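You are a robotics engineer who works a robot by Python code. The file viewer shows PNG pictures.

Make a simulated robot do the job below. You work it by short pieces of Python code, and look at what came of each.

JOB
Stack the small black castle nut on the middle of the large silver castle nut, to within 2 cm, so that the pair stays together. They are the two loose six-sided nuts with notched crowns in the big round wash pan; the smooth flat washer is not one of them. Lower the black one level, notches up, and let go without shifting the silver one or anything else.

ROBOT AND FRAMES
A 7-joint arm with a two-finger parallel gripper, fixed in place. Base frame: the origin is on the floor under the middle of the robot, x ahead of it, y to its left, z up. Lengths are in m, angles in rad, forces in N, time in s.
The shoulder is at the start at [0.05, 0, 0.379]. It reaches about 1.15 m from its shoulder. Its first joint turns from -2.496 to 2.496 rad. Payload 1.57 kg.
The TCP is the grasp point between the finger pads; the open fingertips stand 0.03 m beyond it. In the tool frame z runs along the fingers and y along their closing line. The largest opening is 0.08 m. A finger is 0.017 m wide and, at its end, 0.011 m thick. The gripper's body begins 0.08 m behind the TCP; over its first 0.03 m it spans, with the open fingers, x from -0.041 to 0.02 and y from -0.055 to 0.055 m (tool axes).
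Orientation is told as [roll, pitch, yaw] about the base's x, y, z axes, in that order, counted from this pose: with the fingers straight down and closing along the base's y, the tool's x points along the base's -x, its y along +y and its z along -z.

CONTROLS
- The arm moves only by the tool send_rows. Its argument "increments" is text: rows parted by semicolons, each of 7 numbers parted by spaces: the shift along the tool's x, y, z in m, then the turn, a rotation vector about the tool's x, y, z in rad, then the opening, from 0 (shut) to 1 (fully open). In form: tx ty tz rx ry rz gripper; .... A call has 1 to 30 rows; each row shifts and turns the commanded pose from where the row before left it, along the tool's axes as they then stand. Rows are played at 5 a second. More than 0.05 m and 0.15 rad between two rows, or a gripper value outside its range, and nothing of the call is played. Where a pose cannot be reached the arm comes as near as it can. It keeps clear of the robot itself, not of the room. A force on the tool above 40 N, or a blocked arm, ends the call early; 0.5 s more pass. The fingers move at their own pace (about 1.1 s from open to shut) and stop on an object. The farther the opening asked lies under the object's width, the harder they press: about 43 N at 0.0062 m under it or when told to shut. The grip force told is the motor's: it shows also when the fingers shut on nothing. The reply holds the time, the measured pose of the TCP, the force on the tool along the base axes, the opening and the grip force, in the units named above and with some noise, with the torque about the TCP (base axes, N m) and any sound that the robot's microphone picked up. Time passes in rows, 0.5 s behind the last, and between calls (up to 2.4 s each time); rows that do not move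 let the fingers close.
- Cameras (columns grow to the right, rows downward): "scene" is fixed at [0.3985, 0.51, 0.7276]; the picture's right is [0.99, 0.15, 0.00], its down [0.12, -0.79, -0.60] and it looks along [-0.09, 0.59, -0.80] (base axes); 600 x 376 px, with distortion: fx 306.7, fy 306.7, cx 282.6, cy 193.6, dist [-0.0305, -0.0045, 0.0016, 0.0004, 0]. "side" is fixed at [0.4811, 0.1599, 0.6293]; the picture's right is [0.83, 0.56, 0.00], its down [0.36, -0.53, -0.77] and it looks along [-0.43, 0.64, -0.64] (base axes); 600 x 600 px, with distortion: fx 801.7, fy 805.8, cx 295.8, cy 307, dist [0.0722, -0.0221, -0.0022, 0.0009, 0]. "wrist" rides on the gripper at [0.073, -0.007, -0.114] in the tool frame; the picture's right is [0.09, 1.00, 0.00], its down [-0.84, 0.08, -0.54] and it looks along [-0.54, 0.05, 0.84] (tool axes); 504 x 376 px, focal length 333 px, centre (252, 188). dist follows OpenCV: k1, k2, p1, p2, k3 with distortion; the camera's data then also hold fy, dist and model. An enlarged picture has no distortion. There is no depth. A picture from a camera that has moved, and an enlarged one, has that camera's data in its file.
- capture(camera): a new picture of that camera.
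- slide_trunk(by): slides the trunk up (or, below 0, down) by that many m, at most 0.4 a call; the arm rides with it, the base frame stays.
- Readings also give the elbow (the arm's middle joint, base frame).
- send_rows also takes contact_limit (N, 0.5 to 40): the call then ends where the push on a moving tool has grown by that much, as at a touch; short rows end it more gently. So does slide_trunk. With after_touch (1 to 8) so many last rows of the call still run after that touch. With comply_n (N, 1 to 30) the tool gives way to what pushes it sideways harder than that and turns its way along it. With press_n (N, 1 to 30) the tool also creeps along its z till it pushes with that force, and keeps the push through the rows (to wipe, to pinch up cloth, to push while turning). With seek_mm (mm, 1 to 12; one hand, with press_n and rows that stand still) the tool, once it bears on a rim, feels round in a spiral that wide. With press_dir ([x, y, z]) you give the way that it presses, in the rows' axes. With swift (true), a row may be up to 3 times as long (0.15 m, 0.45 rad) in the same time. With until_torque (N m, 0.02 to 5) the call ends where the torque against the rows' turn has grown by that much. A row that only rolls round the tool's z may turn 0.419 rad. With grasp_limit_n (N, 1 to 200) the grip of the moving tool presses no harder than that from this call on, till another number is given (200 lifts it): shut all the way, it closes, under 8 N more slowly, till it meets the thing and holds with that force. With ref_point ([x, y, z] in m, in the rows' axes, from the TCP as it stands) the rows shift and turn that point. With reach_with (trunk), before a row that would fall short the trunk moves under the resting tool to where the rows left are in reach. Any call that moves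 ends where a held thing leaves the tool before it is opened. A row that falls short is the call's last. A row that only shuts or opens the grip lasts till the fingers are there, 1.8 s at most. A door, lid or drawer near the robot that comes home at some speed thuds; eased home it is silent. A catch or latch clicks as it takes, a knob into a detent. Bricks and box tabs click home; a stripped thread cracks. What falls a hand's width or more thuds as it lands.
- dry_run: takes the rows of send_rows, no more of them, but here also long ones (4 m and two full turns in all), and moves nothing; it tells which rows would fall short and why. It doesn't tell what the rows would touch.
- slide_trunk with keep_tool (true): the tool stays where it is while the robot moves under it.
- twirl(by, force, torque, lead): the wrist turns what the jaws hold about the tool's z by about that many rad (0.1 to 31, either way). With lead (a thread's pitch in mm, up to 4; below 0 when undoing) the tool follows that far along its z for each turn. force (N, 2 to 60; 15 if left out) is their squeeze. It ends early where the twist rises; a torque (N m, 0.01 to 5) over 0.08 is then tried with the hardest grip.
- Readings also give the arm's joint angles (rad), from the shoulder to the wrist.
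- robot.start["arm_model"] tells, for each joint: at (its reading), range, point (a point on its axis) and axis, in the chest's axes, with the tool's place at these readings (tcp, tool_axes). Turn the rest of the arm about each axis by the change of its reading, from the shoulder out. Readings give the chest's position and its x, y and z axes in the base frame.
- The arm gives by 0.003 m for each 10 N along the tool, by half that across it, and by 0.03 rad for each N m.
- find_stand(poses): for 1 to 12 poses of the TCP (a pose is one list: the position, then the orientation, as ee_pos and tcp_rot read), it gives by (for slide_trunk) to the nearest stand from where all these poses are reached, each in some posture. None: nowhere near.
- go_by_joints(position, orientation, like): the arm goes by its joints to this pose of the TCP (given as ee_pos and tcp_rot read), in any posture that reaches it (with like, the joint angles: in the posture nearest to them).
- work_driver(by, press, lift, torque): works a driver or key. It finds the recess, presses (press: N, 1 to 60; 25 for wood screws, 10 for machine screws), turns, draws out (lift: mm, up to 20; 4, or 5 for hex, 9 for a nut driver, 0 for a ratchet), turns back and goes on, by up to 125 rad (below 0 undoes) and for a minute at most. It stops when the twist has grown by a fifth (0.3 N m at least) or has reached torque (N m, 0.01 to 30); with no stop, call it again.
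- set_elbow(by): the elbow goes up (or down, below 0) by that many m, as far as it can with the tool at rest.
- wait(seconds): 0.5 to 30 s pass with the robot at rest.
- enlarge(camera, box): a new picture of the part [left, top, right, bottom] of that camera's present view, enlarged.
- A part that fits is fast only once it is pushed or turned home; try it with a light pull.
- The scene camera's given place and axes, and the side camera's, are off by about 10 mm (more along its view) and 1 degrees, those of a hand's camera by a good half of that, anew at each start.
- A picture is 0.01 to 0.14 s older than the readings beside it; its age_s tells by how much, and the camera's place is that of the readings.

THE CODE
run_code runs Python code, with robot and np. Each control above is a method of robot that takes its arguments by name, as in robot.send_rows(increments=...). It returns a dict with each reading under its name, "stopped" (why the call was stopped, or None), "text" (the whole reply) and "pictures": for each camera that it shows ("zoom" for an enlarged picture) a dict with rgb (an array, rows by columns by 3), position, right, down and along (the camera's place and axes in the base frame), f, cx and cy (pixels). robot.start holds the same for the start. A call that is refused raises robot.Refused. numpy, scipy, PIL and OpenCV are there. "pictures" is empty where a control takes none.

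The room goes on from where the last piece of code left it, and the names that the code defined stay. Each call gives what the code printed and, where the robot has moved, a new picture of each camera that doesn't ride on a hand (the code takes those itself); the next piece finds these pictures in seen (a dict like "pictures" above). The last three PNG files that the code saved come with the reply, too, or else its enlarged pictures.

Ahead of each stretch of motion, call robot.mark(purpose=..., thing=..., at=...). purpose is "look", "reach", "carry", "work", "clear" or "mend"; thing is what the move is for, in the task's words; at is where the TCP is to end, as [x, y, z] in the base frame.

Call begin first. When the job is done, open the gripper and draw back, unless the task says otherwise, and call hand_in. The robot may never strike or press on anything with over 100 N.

Request:
begin()

```text
The code runs in /workdir/runs/start0.
t: 0.0
ee_pos: [-0.0124, 0.6525, 0.315]
tcp_rot: [-0.003, 0.001, 0.001]
force: [-1.1, -0.2, 0.2]
ft_torque: [-0.01, 0.01, -0.01]
width: 0.0802
gripper_force: 0.1
joint angles: [-1.52, 0.332, -0.119, 0.26, 0.145, 0.365, 1.655]
elbow: [0.0038, 0.4552, 0.7134]
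trunk travel left (down, up): [-0.099, 0.111]
chest position: [-0.0012, 0.0021, 0.4651]
chest axes: [[1.0, 0.0002, 0.0009], [-0.0002, 1.0, -0.0045], [-0.0009, 0.0045, 1.0]]
at 0 s; pictures: scene, side
```

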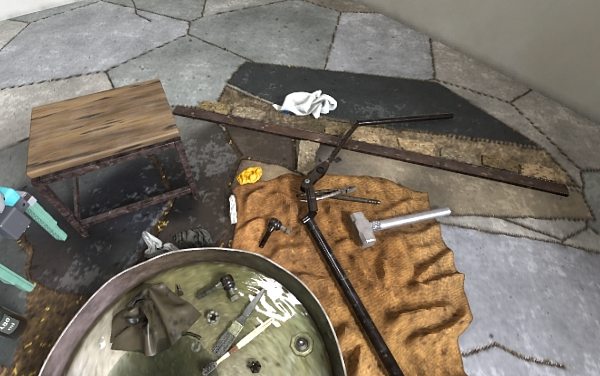

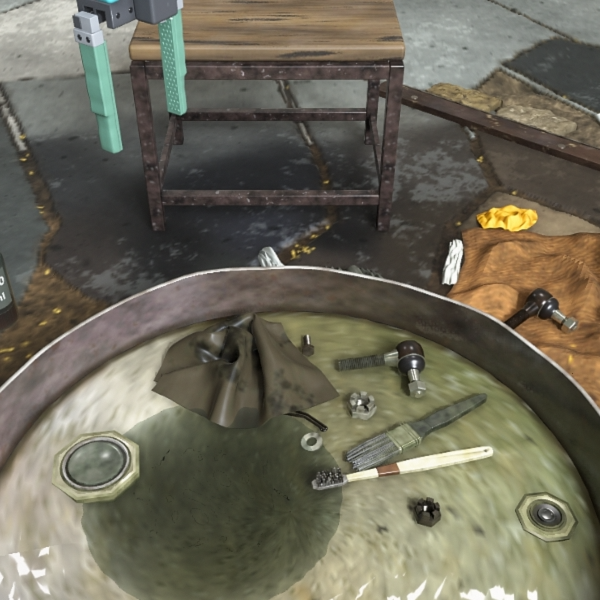

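```python
from PIL import Image
print(robot.start.keys())
print(robot.start['arm_model'])
for k,v in robot.start['pictures'].items():
    print(k,{a:b for a,b in v.items() if a!='rgb'})
z1=robot.enlarge(camera='side',box=[310,350,410,450])
z2=robot.enlarge(camera='side',box=[380,460,480,560])
z3=robot.enlarge(camera='scene',box=[180,276,280,376])
for i,z in enumerate([z1,z2,z3]):
    p=z['pictures']['zoom']
    print({a:b for a,b in p.items() if a!='rgb'},p['rgb'].shape)
    Image.fromarray(p['rgb']).save(f'z{i}.png')
```

```text
dict_keys(['stopped', 'text', 't', 'ee_pos', 'tcp_rot', 'force', 'ft_torque', 'width', 'gripper_force', 'joint angles', 'elbow', 'trunk travel left (down, up)', 'chest position', 'chest axes', 'pictures', 'arm_model'])
{'at': [-1.52018, 0.33126, -0.11956, 0.25988, 0.14556, 0.3653, 1.65475], 'range': [[-2.46091, 2.46091], [-0.41888, 0.64577], [-0.62832, 0.62832], [-0.29671, 0.64577], [-2.86234, 2.86234], [-0.68068, 0.68068], [-3.00197, 3.00197]], 'point': [[0.0504, -0.0017, -0.0848], [0.054, 0.0649, 0.1253], [0.0516, 0.1851, 0.2041], [0.0047, 0.4526, 0.2526], [-0.0007, 0.5166, 0.2202], [-0.0119, 0.6472, 0.0715], [-0.0119, 0.6477, 0.0115]], 'axis': [[-0.0009, 0.0045, -1.0], [-2.9961, 0.152, 0.0035], [0.0537, 1.0968, -1.6716], [-3.922, -0.5937, -0.5155], [-0.0755, 0.8897, -0.4503], [-2.9893, -0.2527, 0.0018], [-0.0013, 0.0078, -1.0]], 'slides': [False, False, False, False, False, False, False], 'tcp': [-0.0121, 0.6489, -0.1435], 'tool_axes': [[-1.0, -0.0004, 0.0013], [-0.0004, 1.0, 0.0078], [-0.0013, 0.0078, -1.0]]}
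scene {'position': array([0.3985, 0.51  , 0.7276]), 'right': array([0.988 , 0.1544, 0.    ]), 'down': array([ 0.1238, -0.7923, -0.5974]), 'along': array([-0.0922,  0.5903, -0.8019]), 'f': 306.7, 'cx': 282.6, 'cy': 193.6, 'fy': 306.7, 'dist': array([-0.0305, -0.0045,  0.0016,  0.0004,  0.    ]), 'model': 'radial', 'age_s': 0.022}
wrist {'position': array([-0.0859,  0.6462,  0.429 ]), 'right': array([-0.0927,  0.9957, -0.0015]), 'down': array([0.8362, 0.0787, 0.5427]), 'along': array([ 0.5405,  0.0491, -0.8399]), 'f': 332.8, 'cx': 252.0, 'cy': 188.0, 'age_s': 0.032}
side {'position': array([0.4811, 0.1599, 0.6293]), 'right': array([0.8263, 0.5632, 0.    ]), 'down': array([ 0.3593, -0.5272, -0.77  ]), 'along': array([-0.4337,  0.6363, -0.638 ]), 'f': 801.7, 'cx': 295.8, 'cy': 307.0, 'fy': 805.8, 'dist': array([ 0.0722, -0.0221, -0.0022,  0.0009,  0.    ]), 'model': 'radial', 'age_s': 0.049}
{'position': array([0.4811, 0.1599, 0.6293]), 'right': array([0.8263, 0.5632, 0.    ]), 'down': array([ 0.3593, -0.5272, -0.77  ]), 'along': array([-0.4337,  0.6363, -0.638 ]), 'f': 4818.0, 'cx': -85.0, 'cy': -255.7, 'age_s': 0.049} (600, 600, 3)
{'position': array([0.4811, 0.1599, 0.6293]), 'right': array([0.8263, 0.5632, 0.    ]), 'down': array([ 0.3593, -0.5272, -0.77  ]), 'along': array([-0.4337,  0.6363, -0.638 ]), 'f': 4837.6, 'cx': -504.7, 'cy': -912.3, 'age_s': 0.049} (600, 600, 3)
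{'position': array([0.3985, 0.51  , 0.7276]), 'right': array([0.988 , 0.1544, 0.    ]), 'down': array([ 0.1238, -0.7923, -0.5974]), 'along': array([-0.0922,  0.5903, -0.8019]), 'f': 1129.9, 'cx': 496.6, 'cy': -304.0, 'age_s': 0.022} (377, 600, 3)
at 0 s; pictures: z0.png, z1.png, z2.png
```

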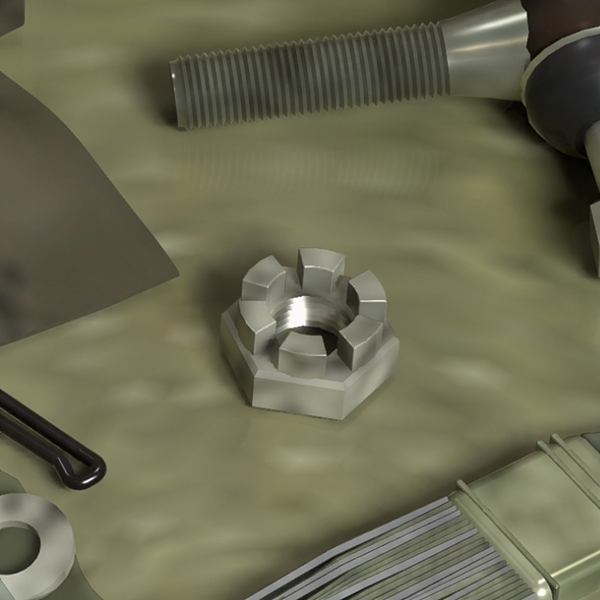

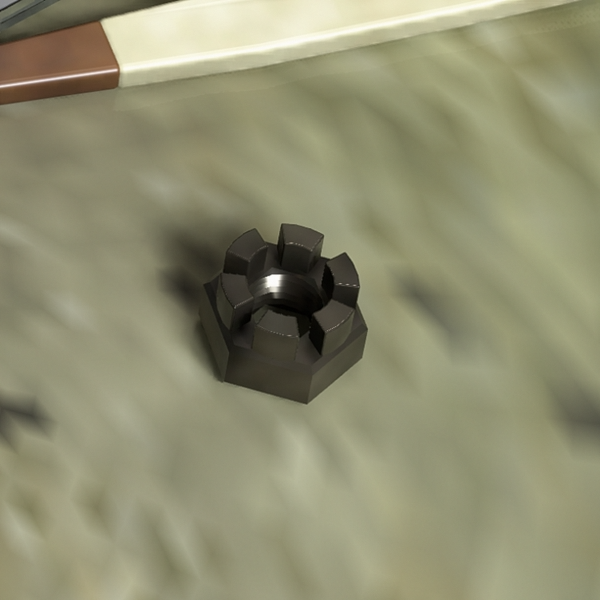

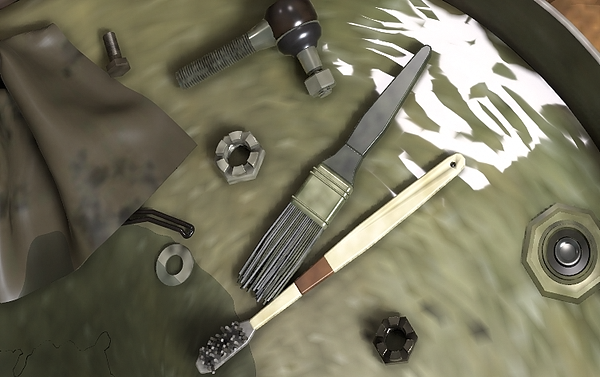

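```python
S1=z1['pictures']['zoom'];S2=z2['pictures']['zoom'];C0=z3['pictures']['zoom']
C1=robot.enlarge(camera='scene',box=[182,298,242,336])['pictures']['zoom']
C2=robot.enlarge(camera='scene',box=[224,338,284,376])['pictures']['zoom']
W0=robot.capture(camera='wrist')['pictures']['wrist']
for n,p in [('c1',C1),('c2',C2),('w0',W0)]:
    print({a:b for a,b in p.items() if a!='rgb'},p['rgb'].shape)
    Image.fromarray(p['rgb']).save(n+'.png')
def ray(p,u,v):
    d=p['along']+p['right']*(u-p['cx'])/p['f']+p['down']*(v-p['cy'])/p.get('fy',p['f'])
    return np.array(p['position']),d/np.linalg.norm(d)
def tri(obs):
    A=np.zeros((3,3));b=np.zeros(3);R=[]
    for p,u,v in obs:
        o,d=ray(p,u,v);M=np.eye(3)-np.outer(d,d);A+=M;b+=M@o;R.append((o,M))
    x=np.linalg.solve(A,b)
    return x,[np.linalg.norm(M@(x-o)) for o,M in R]
def proj(p,X):
    d=np.asarray(X)-p['position']
    return np.stack([p['cx']+p['f']*(d@p['right'])/(d@p['along']),p['cy']+p.get('fy',p['f'])*(d@p['down'])/(d@p['along'])],-1)
def onz(p,u,v,z):
    o,d=ray(p,u,v);return o+d*(z-o[2])/d[2]
print(tri([(S1,312,300),(C0,237,154)]))
print(tri([(S2,290,279),(C0,395,338)]))
```

```text
{'position': array([0.3985, 0.51  , 0.7276]), 'right': array([0.988 , 0.1544, 0.    ]), 'down': array([ 0.1238, -0.7923, -0.5974]), 'along': array([-0.0922,  0.5903, -0.8019]), 'f': 2974.1, 'cx': 990.1, 'cy': -1015.2, 'age_s': 0.022} (377, 600, 3)
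{'position': array([0.3985, 0.51  , 0.7276]), 'right': array([0.988 , 0.1544, 0.    ]), 'down': array([ 0.1238, -0.7923, -0.5974]), 'along': array([-0.0922,  0.5903, -0.8019]), 'f': 2946.5, 'cx': 578.2, 'cy': -1393.7, 'age_s': 0.022} (377, 600, 3)
{'position': array([-0.0859,  0.6462,  0.429 ]), 'right': array([-0.0927,  0.9957, -0.0015]), 'down': array([0.8362, 0.0787, 0.5427]), 'along': array([ 0.5405,  0.0491, -0.8399]), 'f': 332.8, 'cx': 252.0, 'cy': 188.0, 'age_s': 0.032} (376, 504, 3)
(array([0.22024529, 0.66328113, 0.04121221]), [np.float64(0.0014120791431926746), np.float64(0.0014120791431926076)])
(array([0.33196372, 0.58602229, 0.0405037 ]), [np.float64(0.00010801937180197954), np.float64(0.00010801937180176557)])
at 0 s; pictures: c1.png, c2.png, w0.png
```

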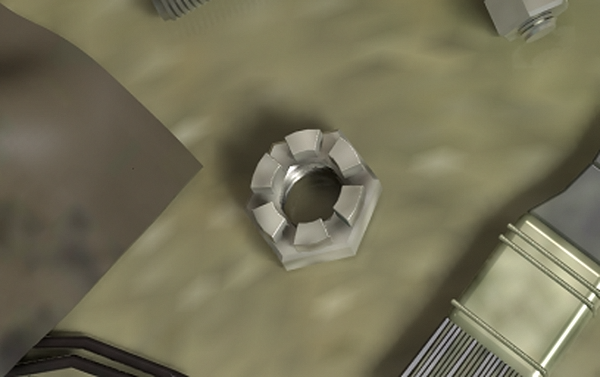

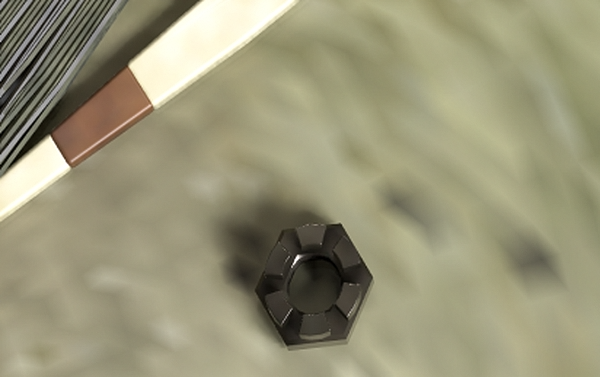

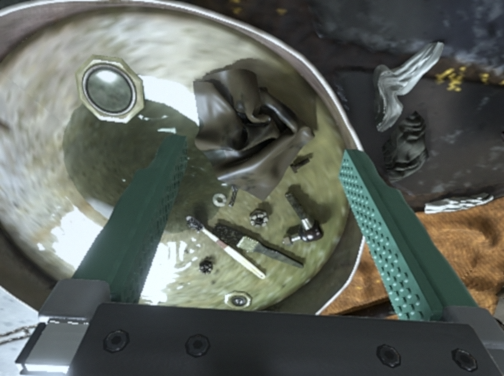

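```python
W1=robot.enlarge(camera='wrist',box=[222,188,298,245])['pictures']['zoom']
W2=robot.enlarge(camera='wrist',box=[168,238,244,295])['pictures']['zoom']
W3=robot.enlarge(camera='wrist',box=[130,100,390,294])['pictures']['zoom']
for n,p in [('w1',W1),('w2',W2),('w3',W3)]:
    print({a:b for a,b in p.items() if a!='rgb'},p['rgb'].shape)
    Image.fromarray(p['rgb']).save(n+'.png')
print(proj(W1,[0.2202,0.6633,0.0412]),proj(W2,[0.332,0.586,0.0405]))
```

```text
{'position': array([-0.0859,  0.6462,  0.429 ]), 'right': array([-0.0927,  0.9957, -0.0015]), 'down': array([0.8362, 0.0787, 0.5427]), 'along': array([ 0.5405,  0.0491, -0.8399]), 'f': 2195.2, 'cx': 199.2, 'cy': 0.0, 'age_s': 0.032} (376, 504, 3)
{'position': array([-0.0859,  0.6462,  0.429 ]), 'right': array([-0.0927,  0.9957, -0.0015]), 'down': array([0.8362, 0.0787, 0.5427]), 'along': array([ 0.5405,  0.0491, -0.8399]), 'f': 2195.2, 'cx': 555.4, 'cy': -329.8, 'age_s': 0.032} (376, 504, 3)
{'position': array([-0.0859,  0.6462,  0.429 ]), 'right': array([-0.0927,  0.9957, -0.0015]), 'down': array([0.8362, 0.0787, 0.5427]), 'along': array([ 0.5405,  0.0491, -0.8399]), 'f': 645.0, 'cx': 236.5, 'cy': 170.6, 'age_s': 0.032} (376, 504, 3)
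[151.1585717  209.02382711] [163.30938939 205.27539053]
at 0 s; pictures: w1.png, w2.png, w3.png
```

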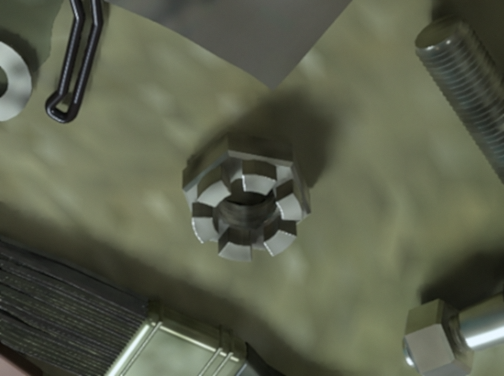

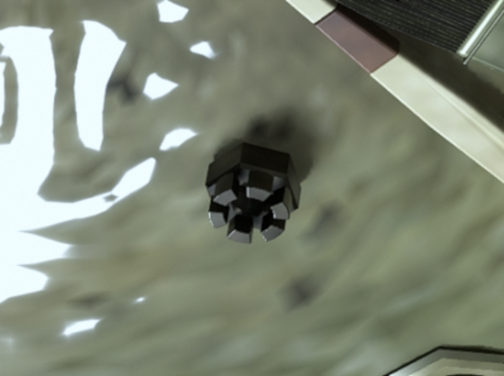

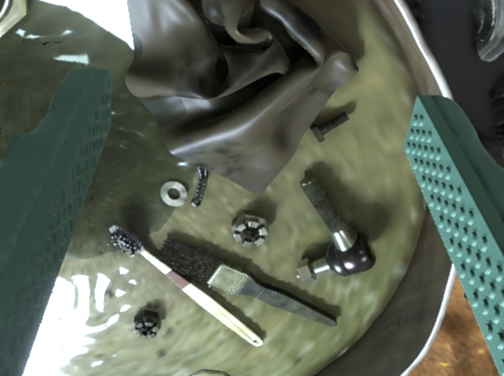

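```python
SF=robot.enlarge(camera='side',box=[70,40,200,170])['pictures']['zoom']
CF=robot.enlarge(camera='scene',box=[0,205,150,300])['pictures']['zoom']
SA=robot.enlarge(camera='side',box=[270,310,520,560])['pictures']['zoom']
for n,p in [('sf',SF),('cf',CF),('sa',SA)]:
    print({a:b for a,b in p.items() if a!='rgb'},p['rgb'].shape)
    im=Image.fromarray(p['rgb']);im.resize((im.width*2,im.height*2),Image.LANCZOS).save(n+'.png')
from scipy.spatial.transform import Rotation as Rot
R0=np.diag([-1.,1,-1])
def Rtool(rpy): return Rot.from_euler('xyz',rpy).as_matrix()@R0
st=robot.start
P0=np.array(st['ee_pos']);Rs=Rtool(st['tcp_rot'])
print(P0,st['tcp_rot'])
for s in(-1,1):
  for x in (-.0085,.0085):
    for y in (.04,.051):
        X=P0+Rs@np.array([x,s*y,.03])
        print(x,s*y,2*proj(SF,X),2*proj(CF,X),proj(W3,X))
```

```text
{'position': array([0.4811, 0.1599, 0.6293]), 'right': array([0.8263, 0.5632, 0.    ]), 'down': array([ 0.3593, -0.5272, -0.77  ]), 'along': array([-0.4337,  0.6363, -0.638 ]), 'f': 3724.9, 'cx': 1041.3, 'cy': 1224.5, 'age_s': 0.049} (600, 600, 3)
{'position': array([0.3985, 0.51  , 0.7276]), 'right': array([0.988 , 0.1544, 0.    ]), 'down': array([ 0.1238, -0.7923, -0.5974]), 'along': array([-0.0922,  0.5903, -0.8019]), 'f': 1150.3, 'cx': 1100.3, 'cy': -39.0, 'age_s': 0.022} (377, 600, 3)
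{'position': array([0.4811, 0.1599, 0.6293]), 'right': array([0.8263, 0.5632, 0.    ]), 'down': array([ 0.3593, -0.5272, -0.77  ]), 'along': array([-0.4337,  0.6363, -0.638 ]), 'f': 1934.4, 'cx': 62.2, 'cy': -5.9, 'age_s': 0.049} (600, 600, 3)
[-0.0124  0.6525  0.315 ] [-0.003, 0.001, 0.001]
-0.0085 -0.04 [568.62009772 915.18745483] [259.24475012 600.29799112] [ 74.68726421 122.59620645]
-0.0085 -0.051 [488.82669922 960.58091607] [222.14565044 655.09240575] [ 30.773679   119.11160723]
0.0085 -0.04 [439.57022018 867.94748967] [180.70908525 587.34162493] [71.55252839 60.34965083]
0.0085 -0.051 [359.33124803 912.41423534] [142.59338404 641.75814882] [24.99885636 56.42900415]
-0.0085 0.04 [1105.0764826   610.00416178] [499.93586485 244.80341446] [385.20199838 147.23594828]
-0.0085 0.051 [1173.31484549  571.18421502] [529.50497782 201.13059624] [426.71769317 150.53027183]
0.0085 0.04 [979.43986733 568.76312013] [428.08781792 234.16720365] [400.18988108  88.02675751]
0.0085 0.051 [1048.16457772  530.67733543] [458.48952564 190.76369271] [444.05625149  91.72108563]
at 0 s; pictures: sf.png, cf.png, sa.png
```

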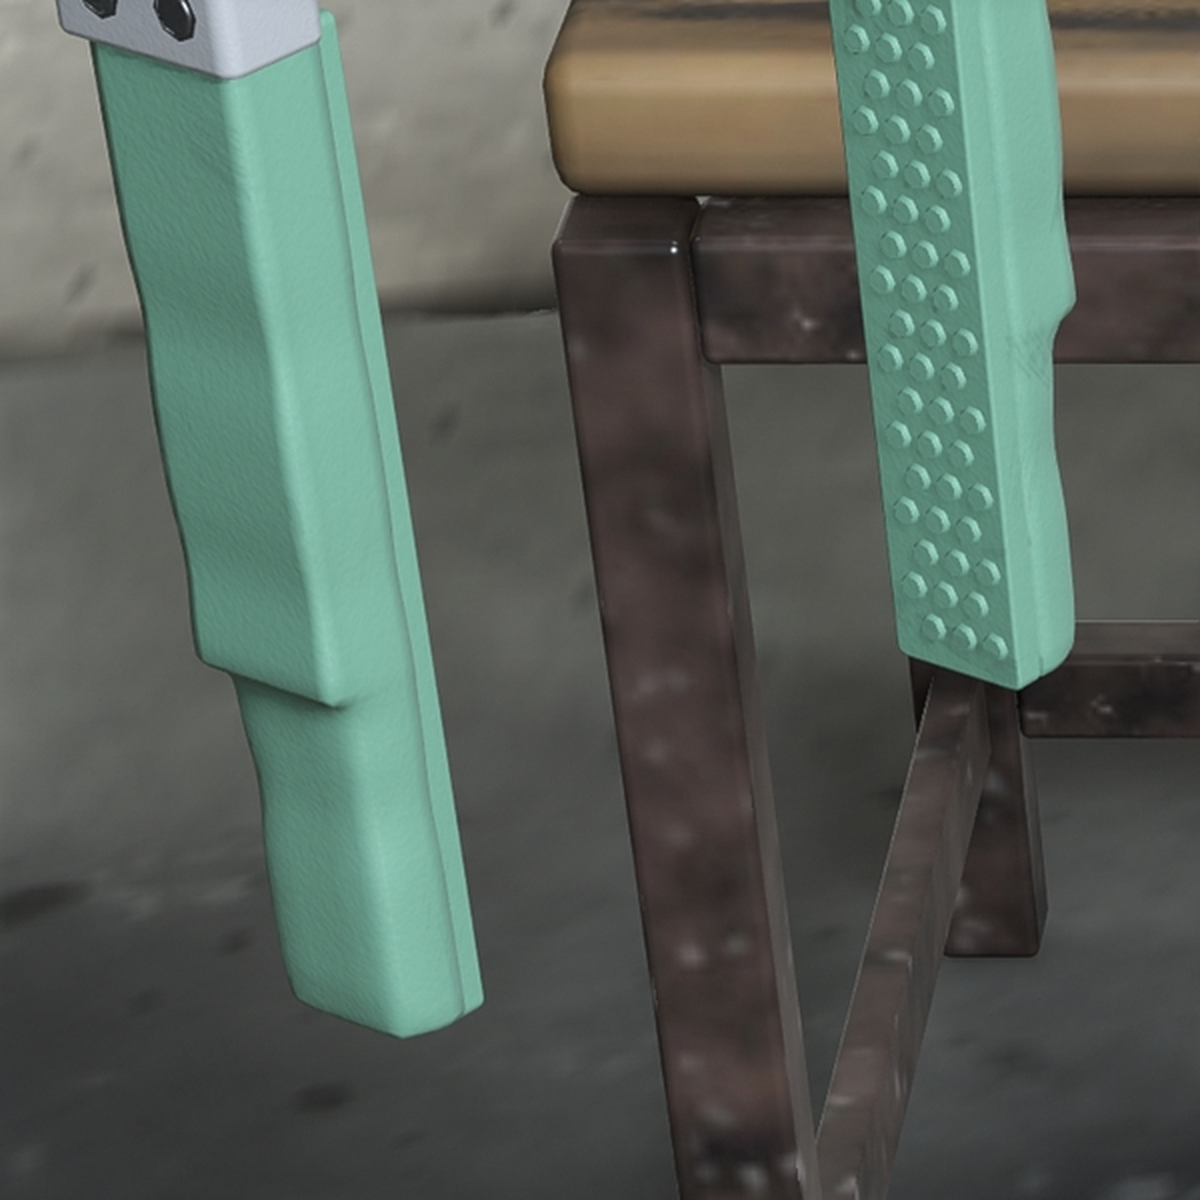

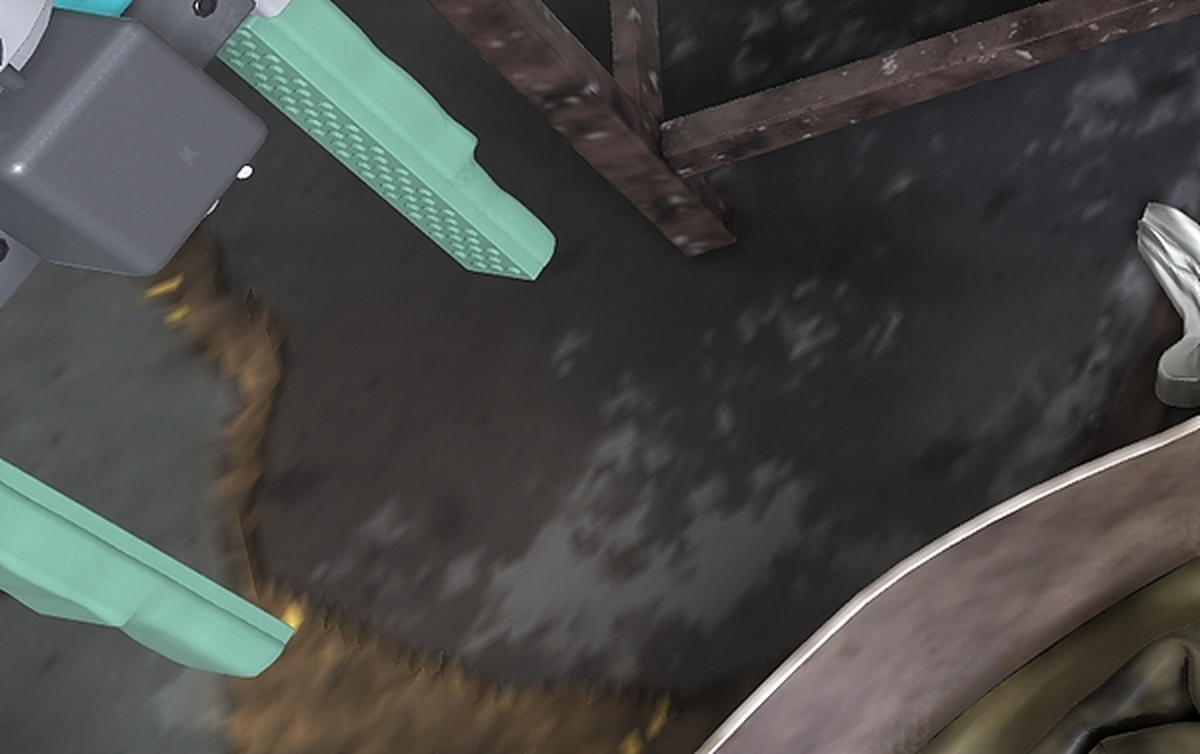

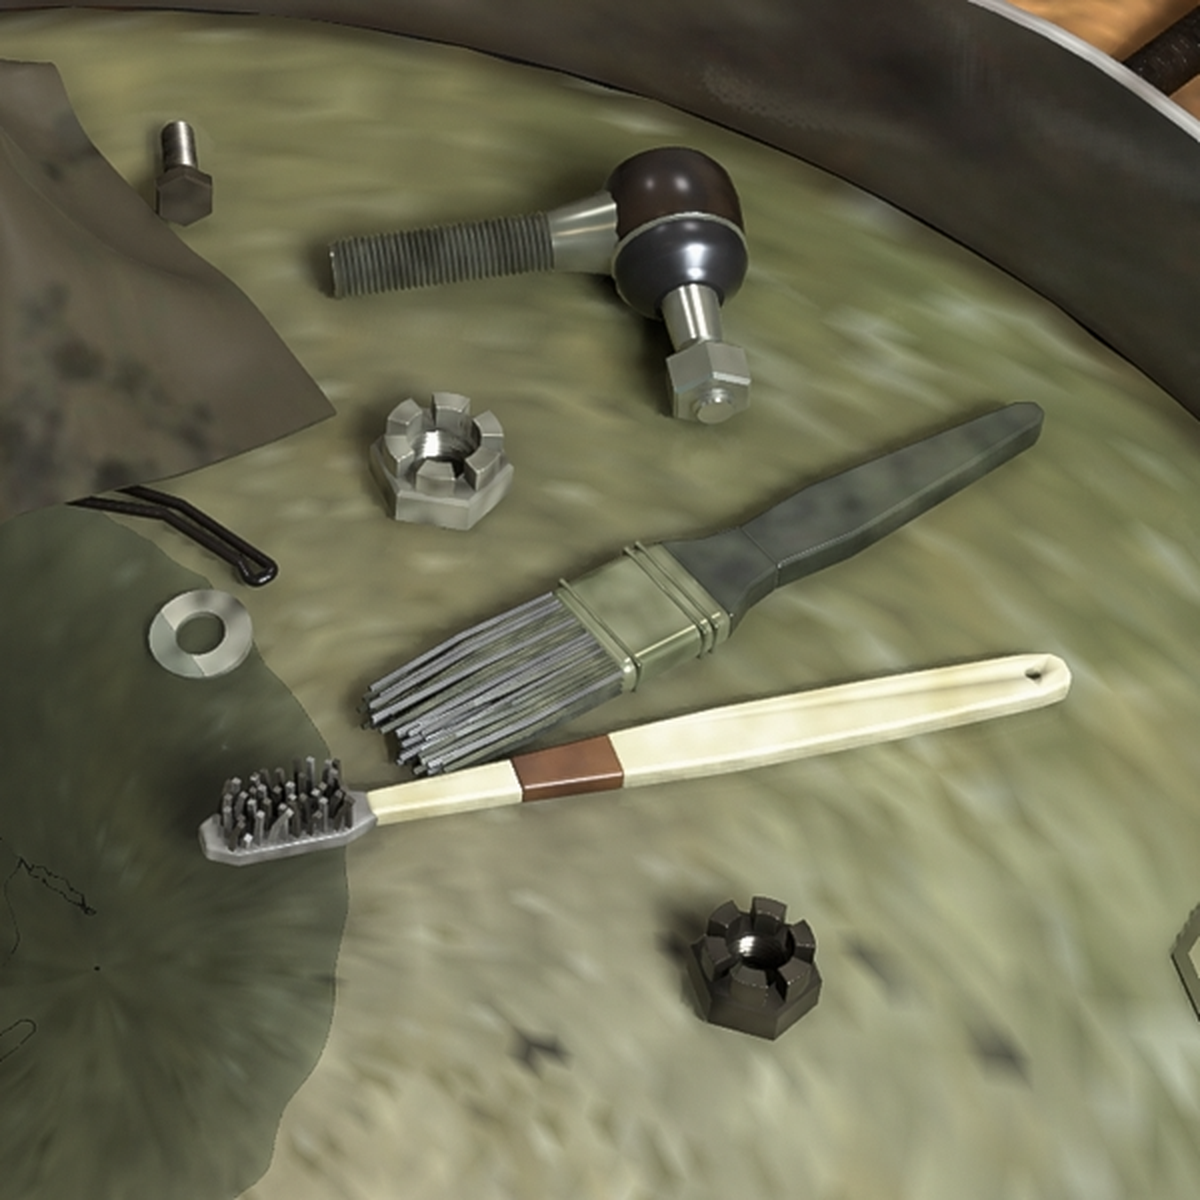

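```python
WF=robot.enlarge(camera='wrist',box=[150,90,390,270])['pictures']['zoom']
WA=robot.enlarge(camera='wrist',box=[175,175,315,280])['pictures']['zoom']
CA=robot.enlarge(camera='scene',box=[165,280,320,376])['pictures']['zoom']
def sv(p,n,k=2):
    im=Image.fromarray(p['rgb']);im.resize((im.width*k,im.height*k),Image.LANCZOS).save(n+'.png')
sv(WF,'wf',3);sv(WA,'wa',3);sv(CA,'ca',2)
```

```text
at 0 s; pictures: wf.png, wa.png, ca.png
```

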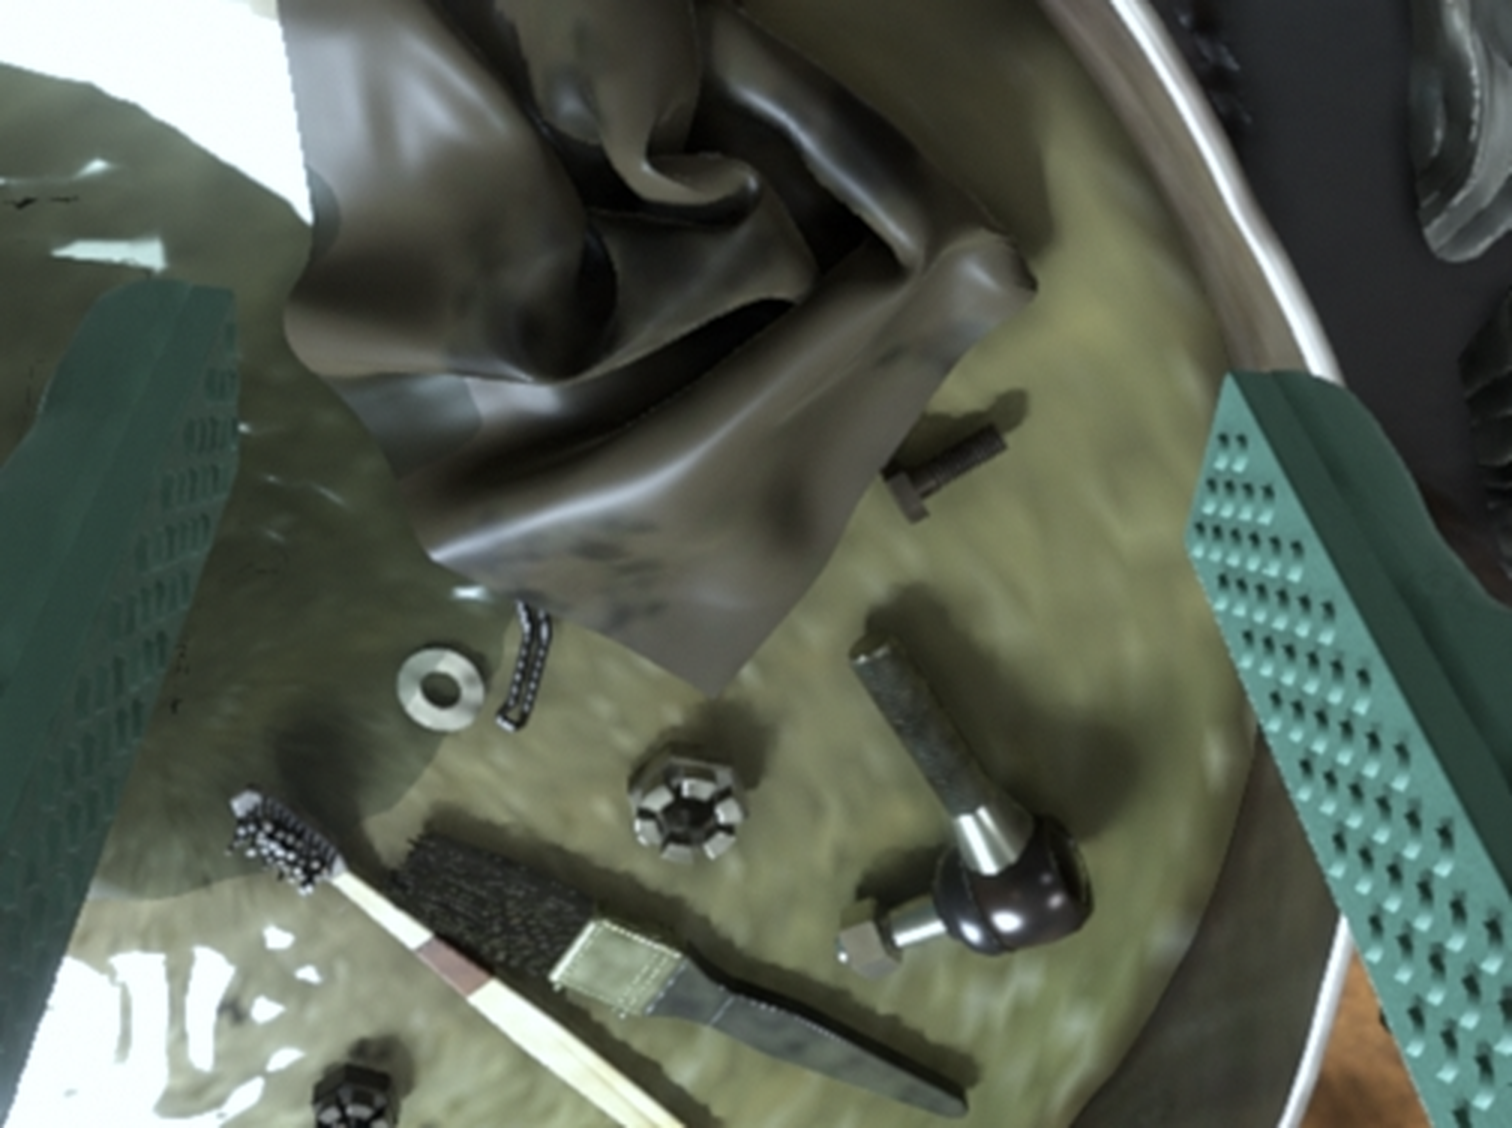

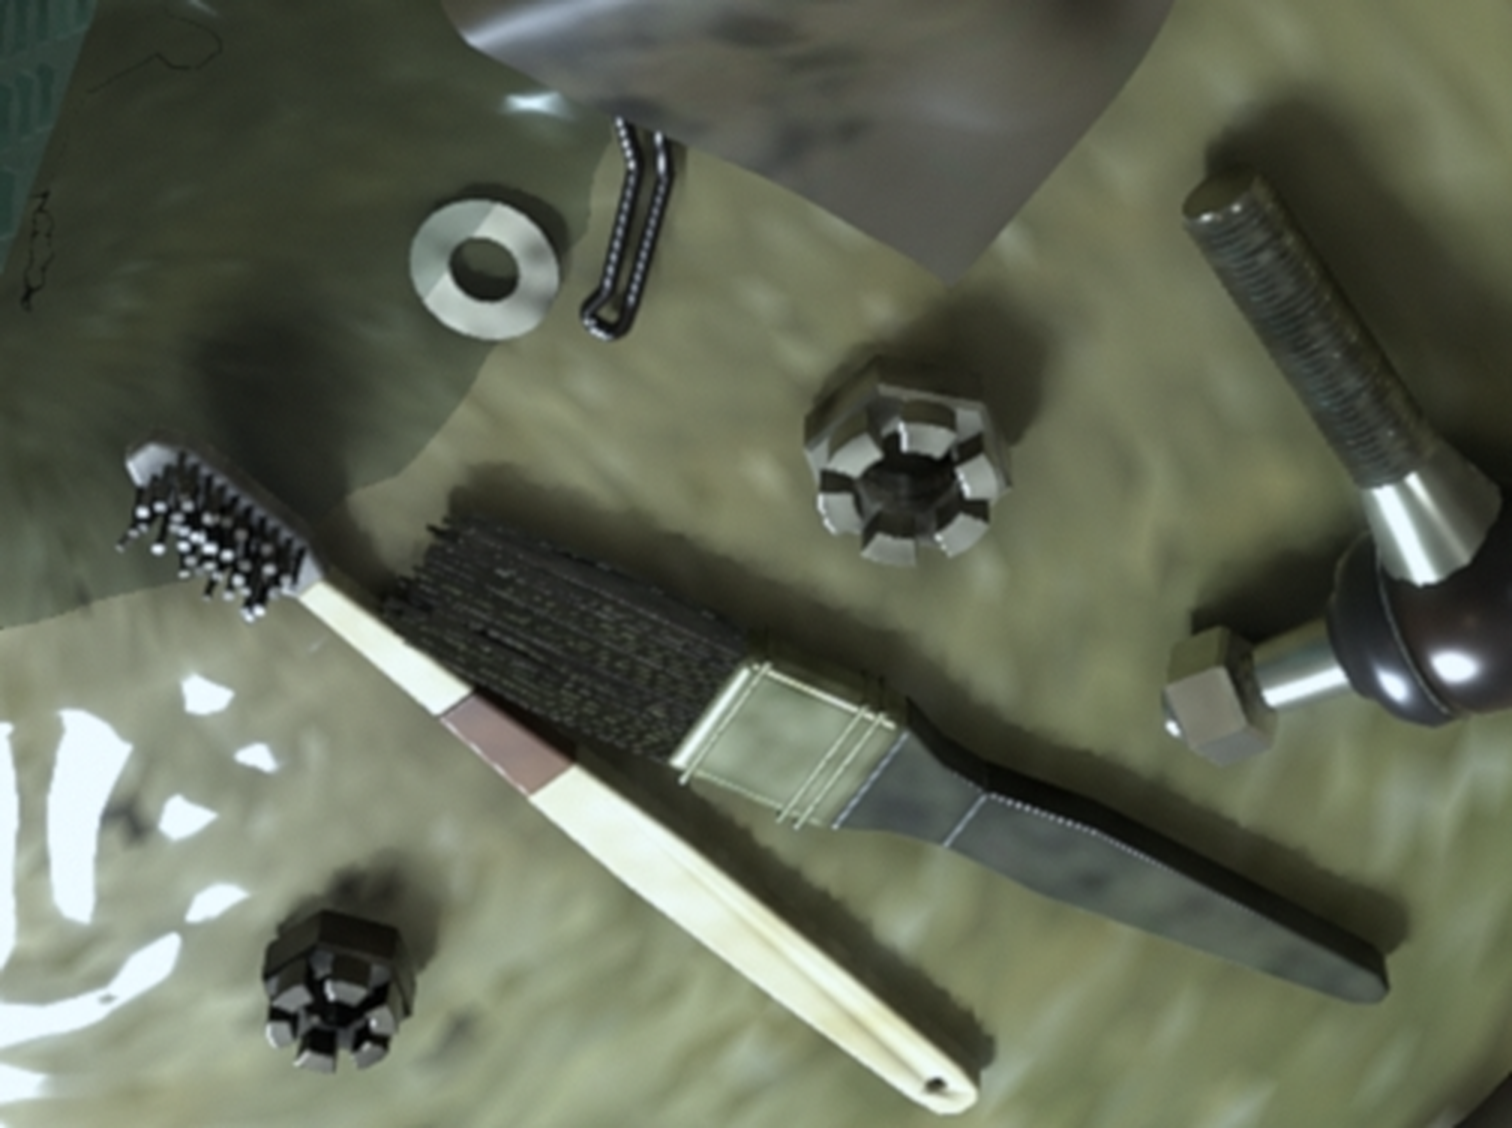

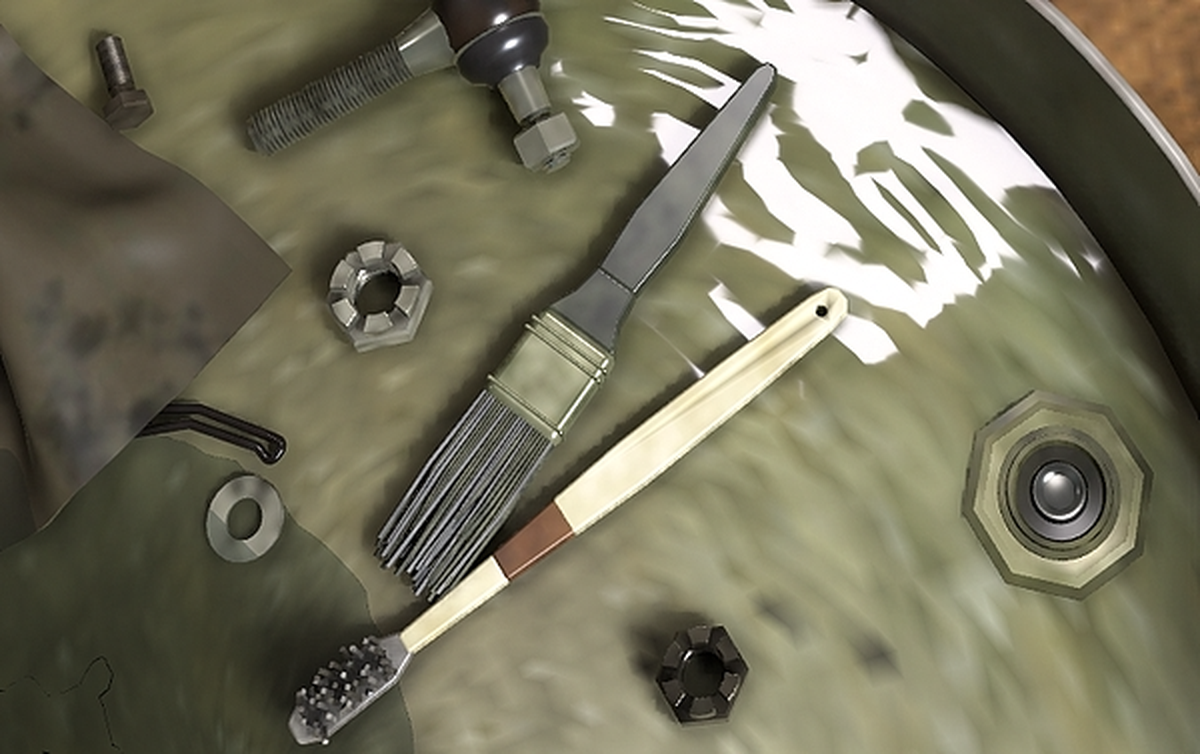

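```python
from scipy.optimize import least_squares
def tag(p,cam,r):
    p['cam']=cam;p['P']=np.array(r['ee_pos']);p['R']=Rtool(r['tcp_rot']);p['w']=r['width'];return p
for p in (S1,S2,SF,SA):tag(p,'side',st)
for p in (C0,C1,C2,CF,CA):tag(p,'scene',st)
for p in (W0,W1,W2,W3,WF,WA):tag(p,'wrist',st)
# obs: (pic,u,v,scale)
F={'cloth':[(S1,180,274,1),(C1,203,167,1),(WA,951,288,3)],
 'washer':[(SA,200,633,2),(CA,245,518,2),(WA,484,269,3)],
 'hole':[(SA,1033,674,2),(CA,822,311,2),(WA,935,1085,3)],
 'silver':[(S1,312,304,1),(C1,306,187,1),(WA,909,492,3)],
 'black':[(S2,289,279,1),(C2,314,281,1),(WA,331,1022,3)],
 'b1':[(SA,512,760,2),(CA,494,555,2),(WA,473,692,3)],
 'b2':[(SA,609,735,2),(CA,555,501,2),(WA,577,763,3)],
 'b3':[(SA,623,771,2),(CA,575,533,2),(WA,531,797,3)],
 'b4':[(SA,523,787,2),(CA,509,580,2),(WA,439,717,3)],
}
# finger corners (sx,sy)
G=[((-1,-1),SF,484,1002,2),((-1,1),SF,1018,690,2),((1,1),SF,899,650,2),
   ((-1,-1),CF,294,631,2),((-1,1),CF,534,280,2),((1,1),CF,468,270,2),
   ((1,-1),WF,233,291,3),((-1,-1),WF,240,462,3),((1,1),WF,1228,374,3),((-1,1),WF,1186,542,3)]
CI={'side':0,'scene':1,'wrist':2}
def corr(p,x):
    c=x[6*CI[p['cam']]:6*CI[p['cam']]+6]
    M=np.stack([p['right'],p['down'],p['along']],1)
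    M2=M@Rot.from_rotvec(c[3:]).as_matrix()
    q=dict(p);q['position']=p['position']+M@c[:3];q['right'],q['down'],q['along']=M2.T
    return q
def fing(p,s,x): return p['P']+p['R']@np.array([s[0]*(.0085+x[18]),s[1]*(p['w']/2+x[19]),.03+x[20]])
def solve():
    names=list(F)
    x0=np.concatenate([np.zeros(21)]+[tri([(p,u/k,v/k) for p,u,v,k in F[n]])[0] for n in names])
    def res(x):
        r=[x[:21]/np.array([.007,.007,.012,.012,.012,.012]*2+[.004,.004,.006,.007,.007,.007]+[.0005,.001,.001])]
        for i,n in enumerate(names):
            X=x[21+3*i:24+3*i]
            for p,u,v,k in F[n]:
                q=corr(p,x);r.append((proj(q,X)-np.array([u,v])/k)/q['f']*((X-q['position'])@q['along'])/.0004)
        for s,p,u,v,k in G:
            q=corr(p,x);X=fing(p,s,x);r.append((proj(q,X)-np.array([u,v])/k)/q['f']*((X-q['position'])@q['along'])/.0004)
        return np.concatenate(r)
    o=least_squares(res,x0,x_scale=.01);x=o.x
    sd=np.sqrt(np.diag(np.linalg.inv(o.jac.T@o.jac)))
    print('cost',o.cost,len(o.fun),np.abs(o.fun).max());print(x[:18].reshape(3,6).round(4),x[18:21].round(4))
    for i,n in enumerate(names):print(n,x[21+3*i:24+3*i].round(4),sd[21+3*i:24+3*i].round(4))
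    return x,{n:x[21+3*i:24+3*i] for i,n in enumerate(names)}
np.set_printoptions(suppress=True,linewidth=150)
X,PT=solve()
```

```text
cost 12.208717608291625 95 1.4908107649137763
[[ 0.0019 -0.0035  0.0053  0.0062  0.0056  0.0083]
 [-0.0051 -0.0061 -0.0098  0.0139  0.0036 -0.0122]
 [-0.0054  0.0005 -0.0089  0.0062 -0.0103 -0.0014]] [-0.0006 -0.0002  0.0004]
cloth [0.1905 0.6774 0.0315] [0.0024 0.0014 0.0033]
washer [0.1972 0.613  0.0264] [0.0024 0.0013 0.0034]
hole [0.3448 0.6912 0.0332] [0.0037 0.0018 0.0037]
silver [0.2179 0.6743 0.0425] [0.0026 0.0014 0.0032]
black [0.3308 0.5954 0.0424] [0.0036 0.0016 0.0036]
b1 [0.2688 0.6144 0.0333] [0.003  0.0015 0.0035]
b2 [0.2816 0.6303 0.0331] [0.0031 0.0015 0.0035]
b3 [0.2887 0.6235 0.0336] [0.0032 0.0015 0.0035]
b4 [0.2741 0.6093 0.0335] [0.0031 0.0015 0.0035]
at 0 s; pictures: none, as the robot has not moved
```

```python
from PIL import ImageDraw
def svg(p,n,k=2,g=1.0,box=None):
    a=(255*(p['rgb']/255.)**g).astype(np.uint8);im=Image.fromarray(a)
    if box: im=im.crop(box)
    im.resize((im.width*k,im.height*k),Image.LANCZOS).save(n+'.png')
svg(S2,'a',4,.55,(170,200,400,430));svg(S1,'b',4,1,(195,220,425,450));svg(C2,'c',5,.55,(230,200,400,370))
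```

```text
at 0 s; pictures: a.png, b.png, c.png
```

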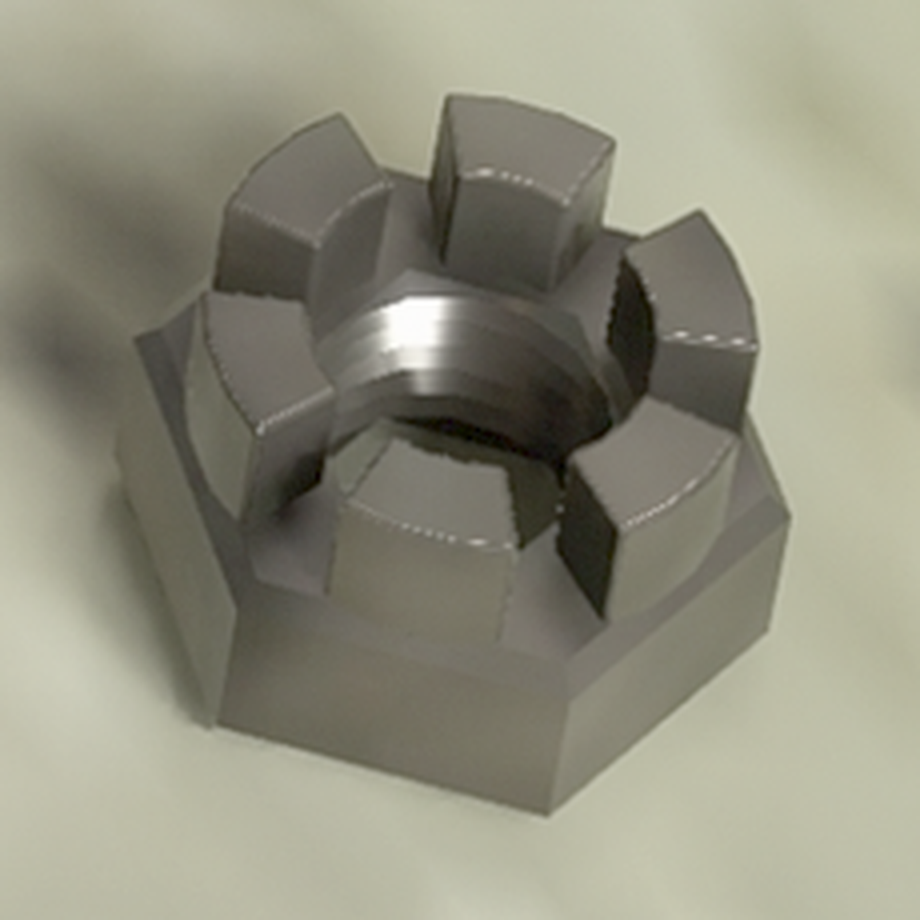

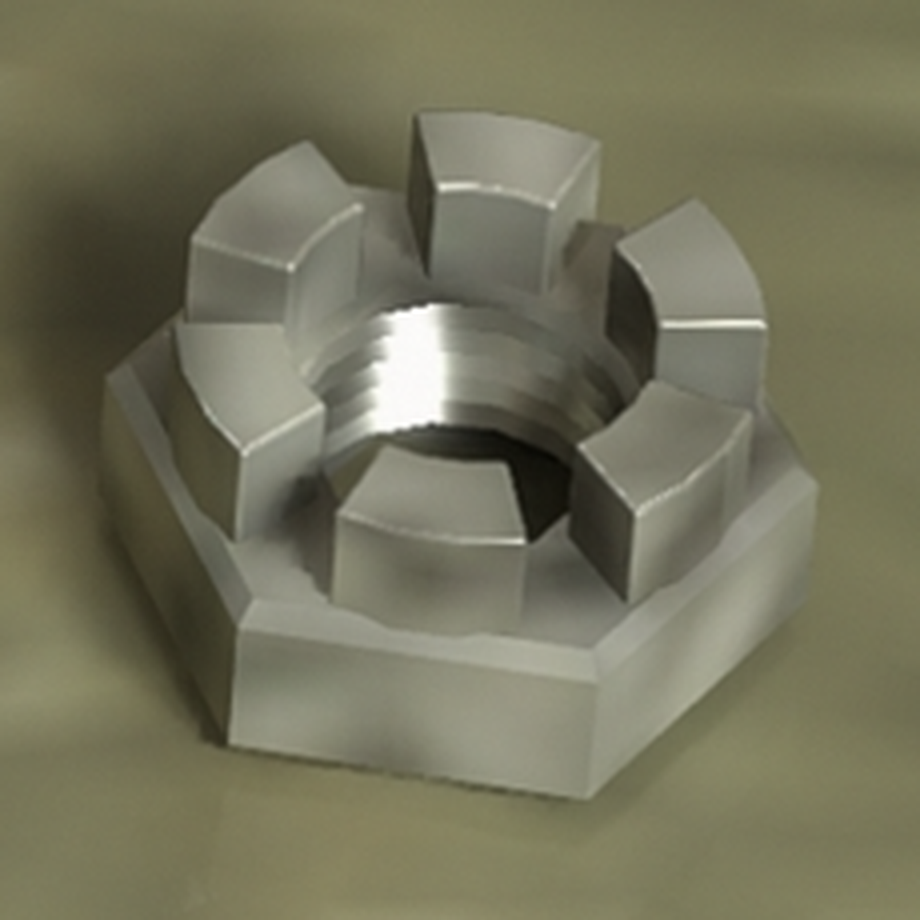

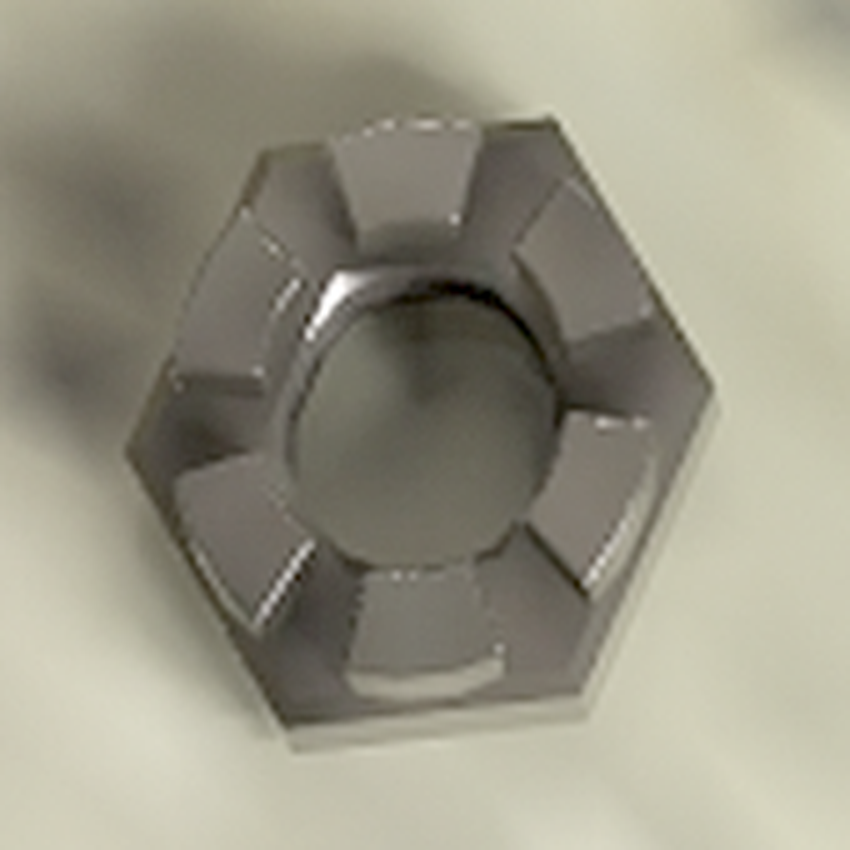

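```python
def npnt(m,kind,k,s=0):
    # m: cx,cy,cz(top centre), tiltx,tilty,theta,R,hhex,H,Ro,alpha
    if kind=='t': a=np.radians(30+60*k)+s*m[10];l=[m[9]*np.cos(a),m[9]*np.sin(a),0]
    else:
        a=np.radians(60*k);l=[m[6]*np.cos(a),m[6]*np.sin(a),-m[8]+(m[7] if kind=='h' else 0)]
    return m[:3]+Rot.from_rotvec([m[3],m[4],0]).apply(Rot.from_rotvec([0,0,m[5]]).apply(l))
def mk(p,off,k,teeth={},hx={},bt={}):
    o=[]
    f=lambda uv:np.array(off)+np.array(uv)/k
    for j,(a,b) in teeth.items():
        if a:o.append((p,'t',j,-1,f(a)))
        if b:o.append((p,'t',j,1,f(b)))
    for j,a in hx.items():o.append((p,'h',j,0,f(a)))
    for j,a in bt.items():o.append((p,'b',j,0,f(a)))
    return o
OB=mk(S2,(170,200),4,{0:((755,345),(701,210)),1:((614,141),(449,95)),2:((340,114),(230,204)),3:((205,293),(259,431)),4:((345,503),(515,545)),5:((622,527),(735,434))},{0:(790,515),5:(568,700),4:(236,610),3:(135,340)},{0:(768,630),5:(549,816),4:(214,725),3:(116,460)})
OB+=mk(C2,(230,200),5,{0:((652,312),(570,180)),1:((482,124),(328,142)),2:((245,210),(175,372)),3:((175,480),(256,622)),4:((348,670),(502,652)),5:((588,585),(652,422))},{0:(715,385),1:(553,116),2:(265,150),3:(126,455),4:(285,728),5:(580,692)},{4:(292,755),5:(585,718)})
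OS=mk(S1,(195,220),4,{0:((765,325),(694,199)),1:((600,144),(416,112)),2:((307,141),(192,238)),3:((176,325),(243,453)),4:((338,511),(526,541)),5:((636,511),(750,412))},{0:(817,489),5:(596,682),4:(238,630),3:(106,377)},{0:(806,598),5:(589,799),4:(229,743),3:(99,490)})
def fitnut(O,c,th,X):
    m0=np.array([*c,0,0,th,.013,.008,.016,.01,.3])
    def res(m):
        return np.concatenate([proj(corr(p,X),npnt(m,kd,j,s))-uv for p,kd,j,s,uv in O]+[(m[:3]-c)/.0005])
    o=least_squares(res,m0,x_scale=.01);m=o.x
    print('rms',np.sqrt(np.mean(o.fun**2)).round(2),'c',m[:3].round(4),'tilt/yaw',np.degrees(m[3:6]).round(1),'R,hhex,H,Ro',m[6:10].round(4),'AF',(m[6]*3**.5).round(4),np.degrees(m[10]))
    return m
MB=fitnut(OB,PT['black'],.25,X);MS=fitnut(OS,PT['silver'],.35,X)
def rows_to(P,R,path,g0):
    out=[]
    for (Q,S,g) in path:
        d=R.T@(Q-P);rv=Rot.from_matrix(R.T@S).as_rotvec()
        out.append(' '.join(f'{v:.5f}' for v in [*d,*rv,g]));P,R=Q,S
    return '; '.join(out)
# rim
for uv in [(715,745),(880,578),(1050,490),(1195,422)]:
    print([onz(corr(CF,X),uv[0]/2,uv[1]/2,z).round(3) for z in (.1,.13)])
print(robot.find_stand(poses=[[.331,.595,.06,0,0,.25],[.218,.674,.075,0,0,.25],[.331,.595,.14,0,0,.25]])['text'])
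```

```text
rms 0.55 c [0.3307 0.5959 0.0419] tilt/yaw [-0.2  0.5 15.2] R,hhex,H,Ro [0.0123 0.0071 0.0136 0.0101] AF 0.0213 18.077964953341816
rms 0.31 c [0.218  0.6747 0.0428] tilt/yaw [-0.1  0.7 22.2] R,hhex,H,Ro [0.0152 0.0069 0.0134 0.0124] AF 0.0262 18.32621777039149
[array([-0.033,  0.645,  0.1  ]), array([-0.013,  0.638,  0.13 ])]
[array([-0.013,  0.696,  0.1  ]), array([0.006, 0.687, 0.13 ])]
[array([0.023, 0.729, 0.1  ]), array([0.04 , 0.719, 0.13 ])]
[array([0.055, 0.756, 0.1  ]), array([0.071, 0.745, 0.13 ])]
by: 0.0
at 0 s; pictures: scene, side
```

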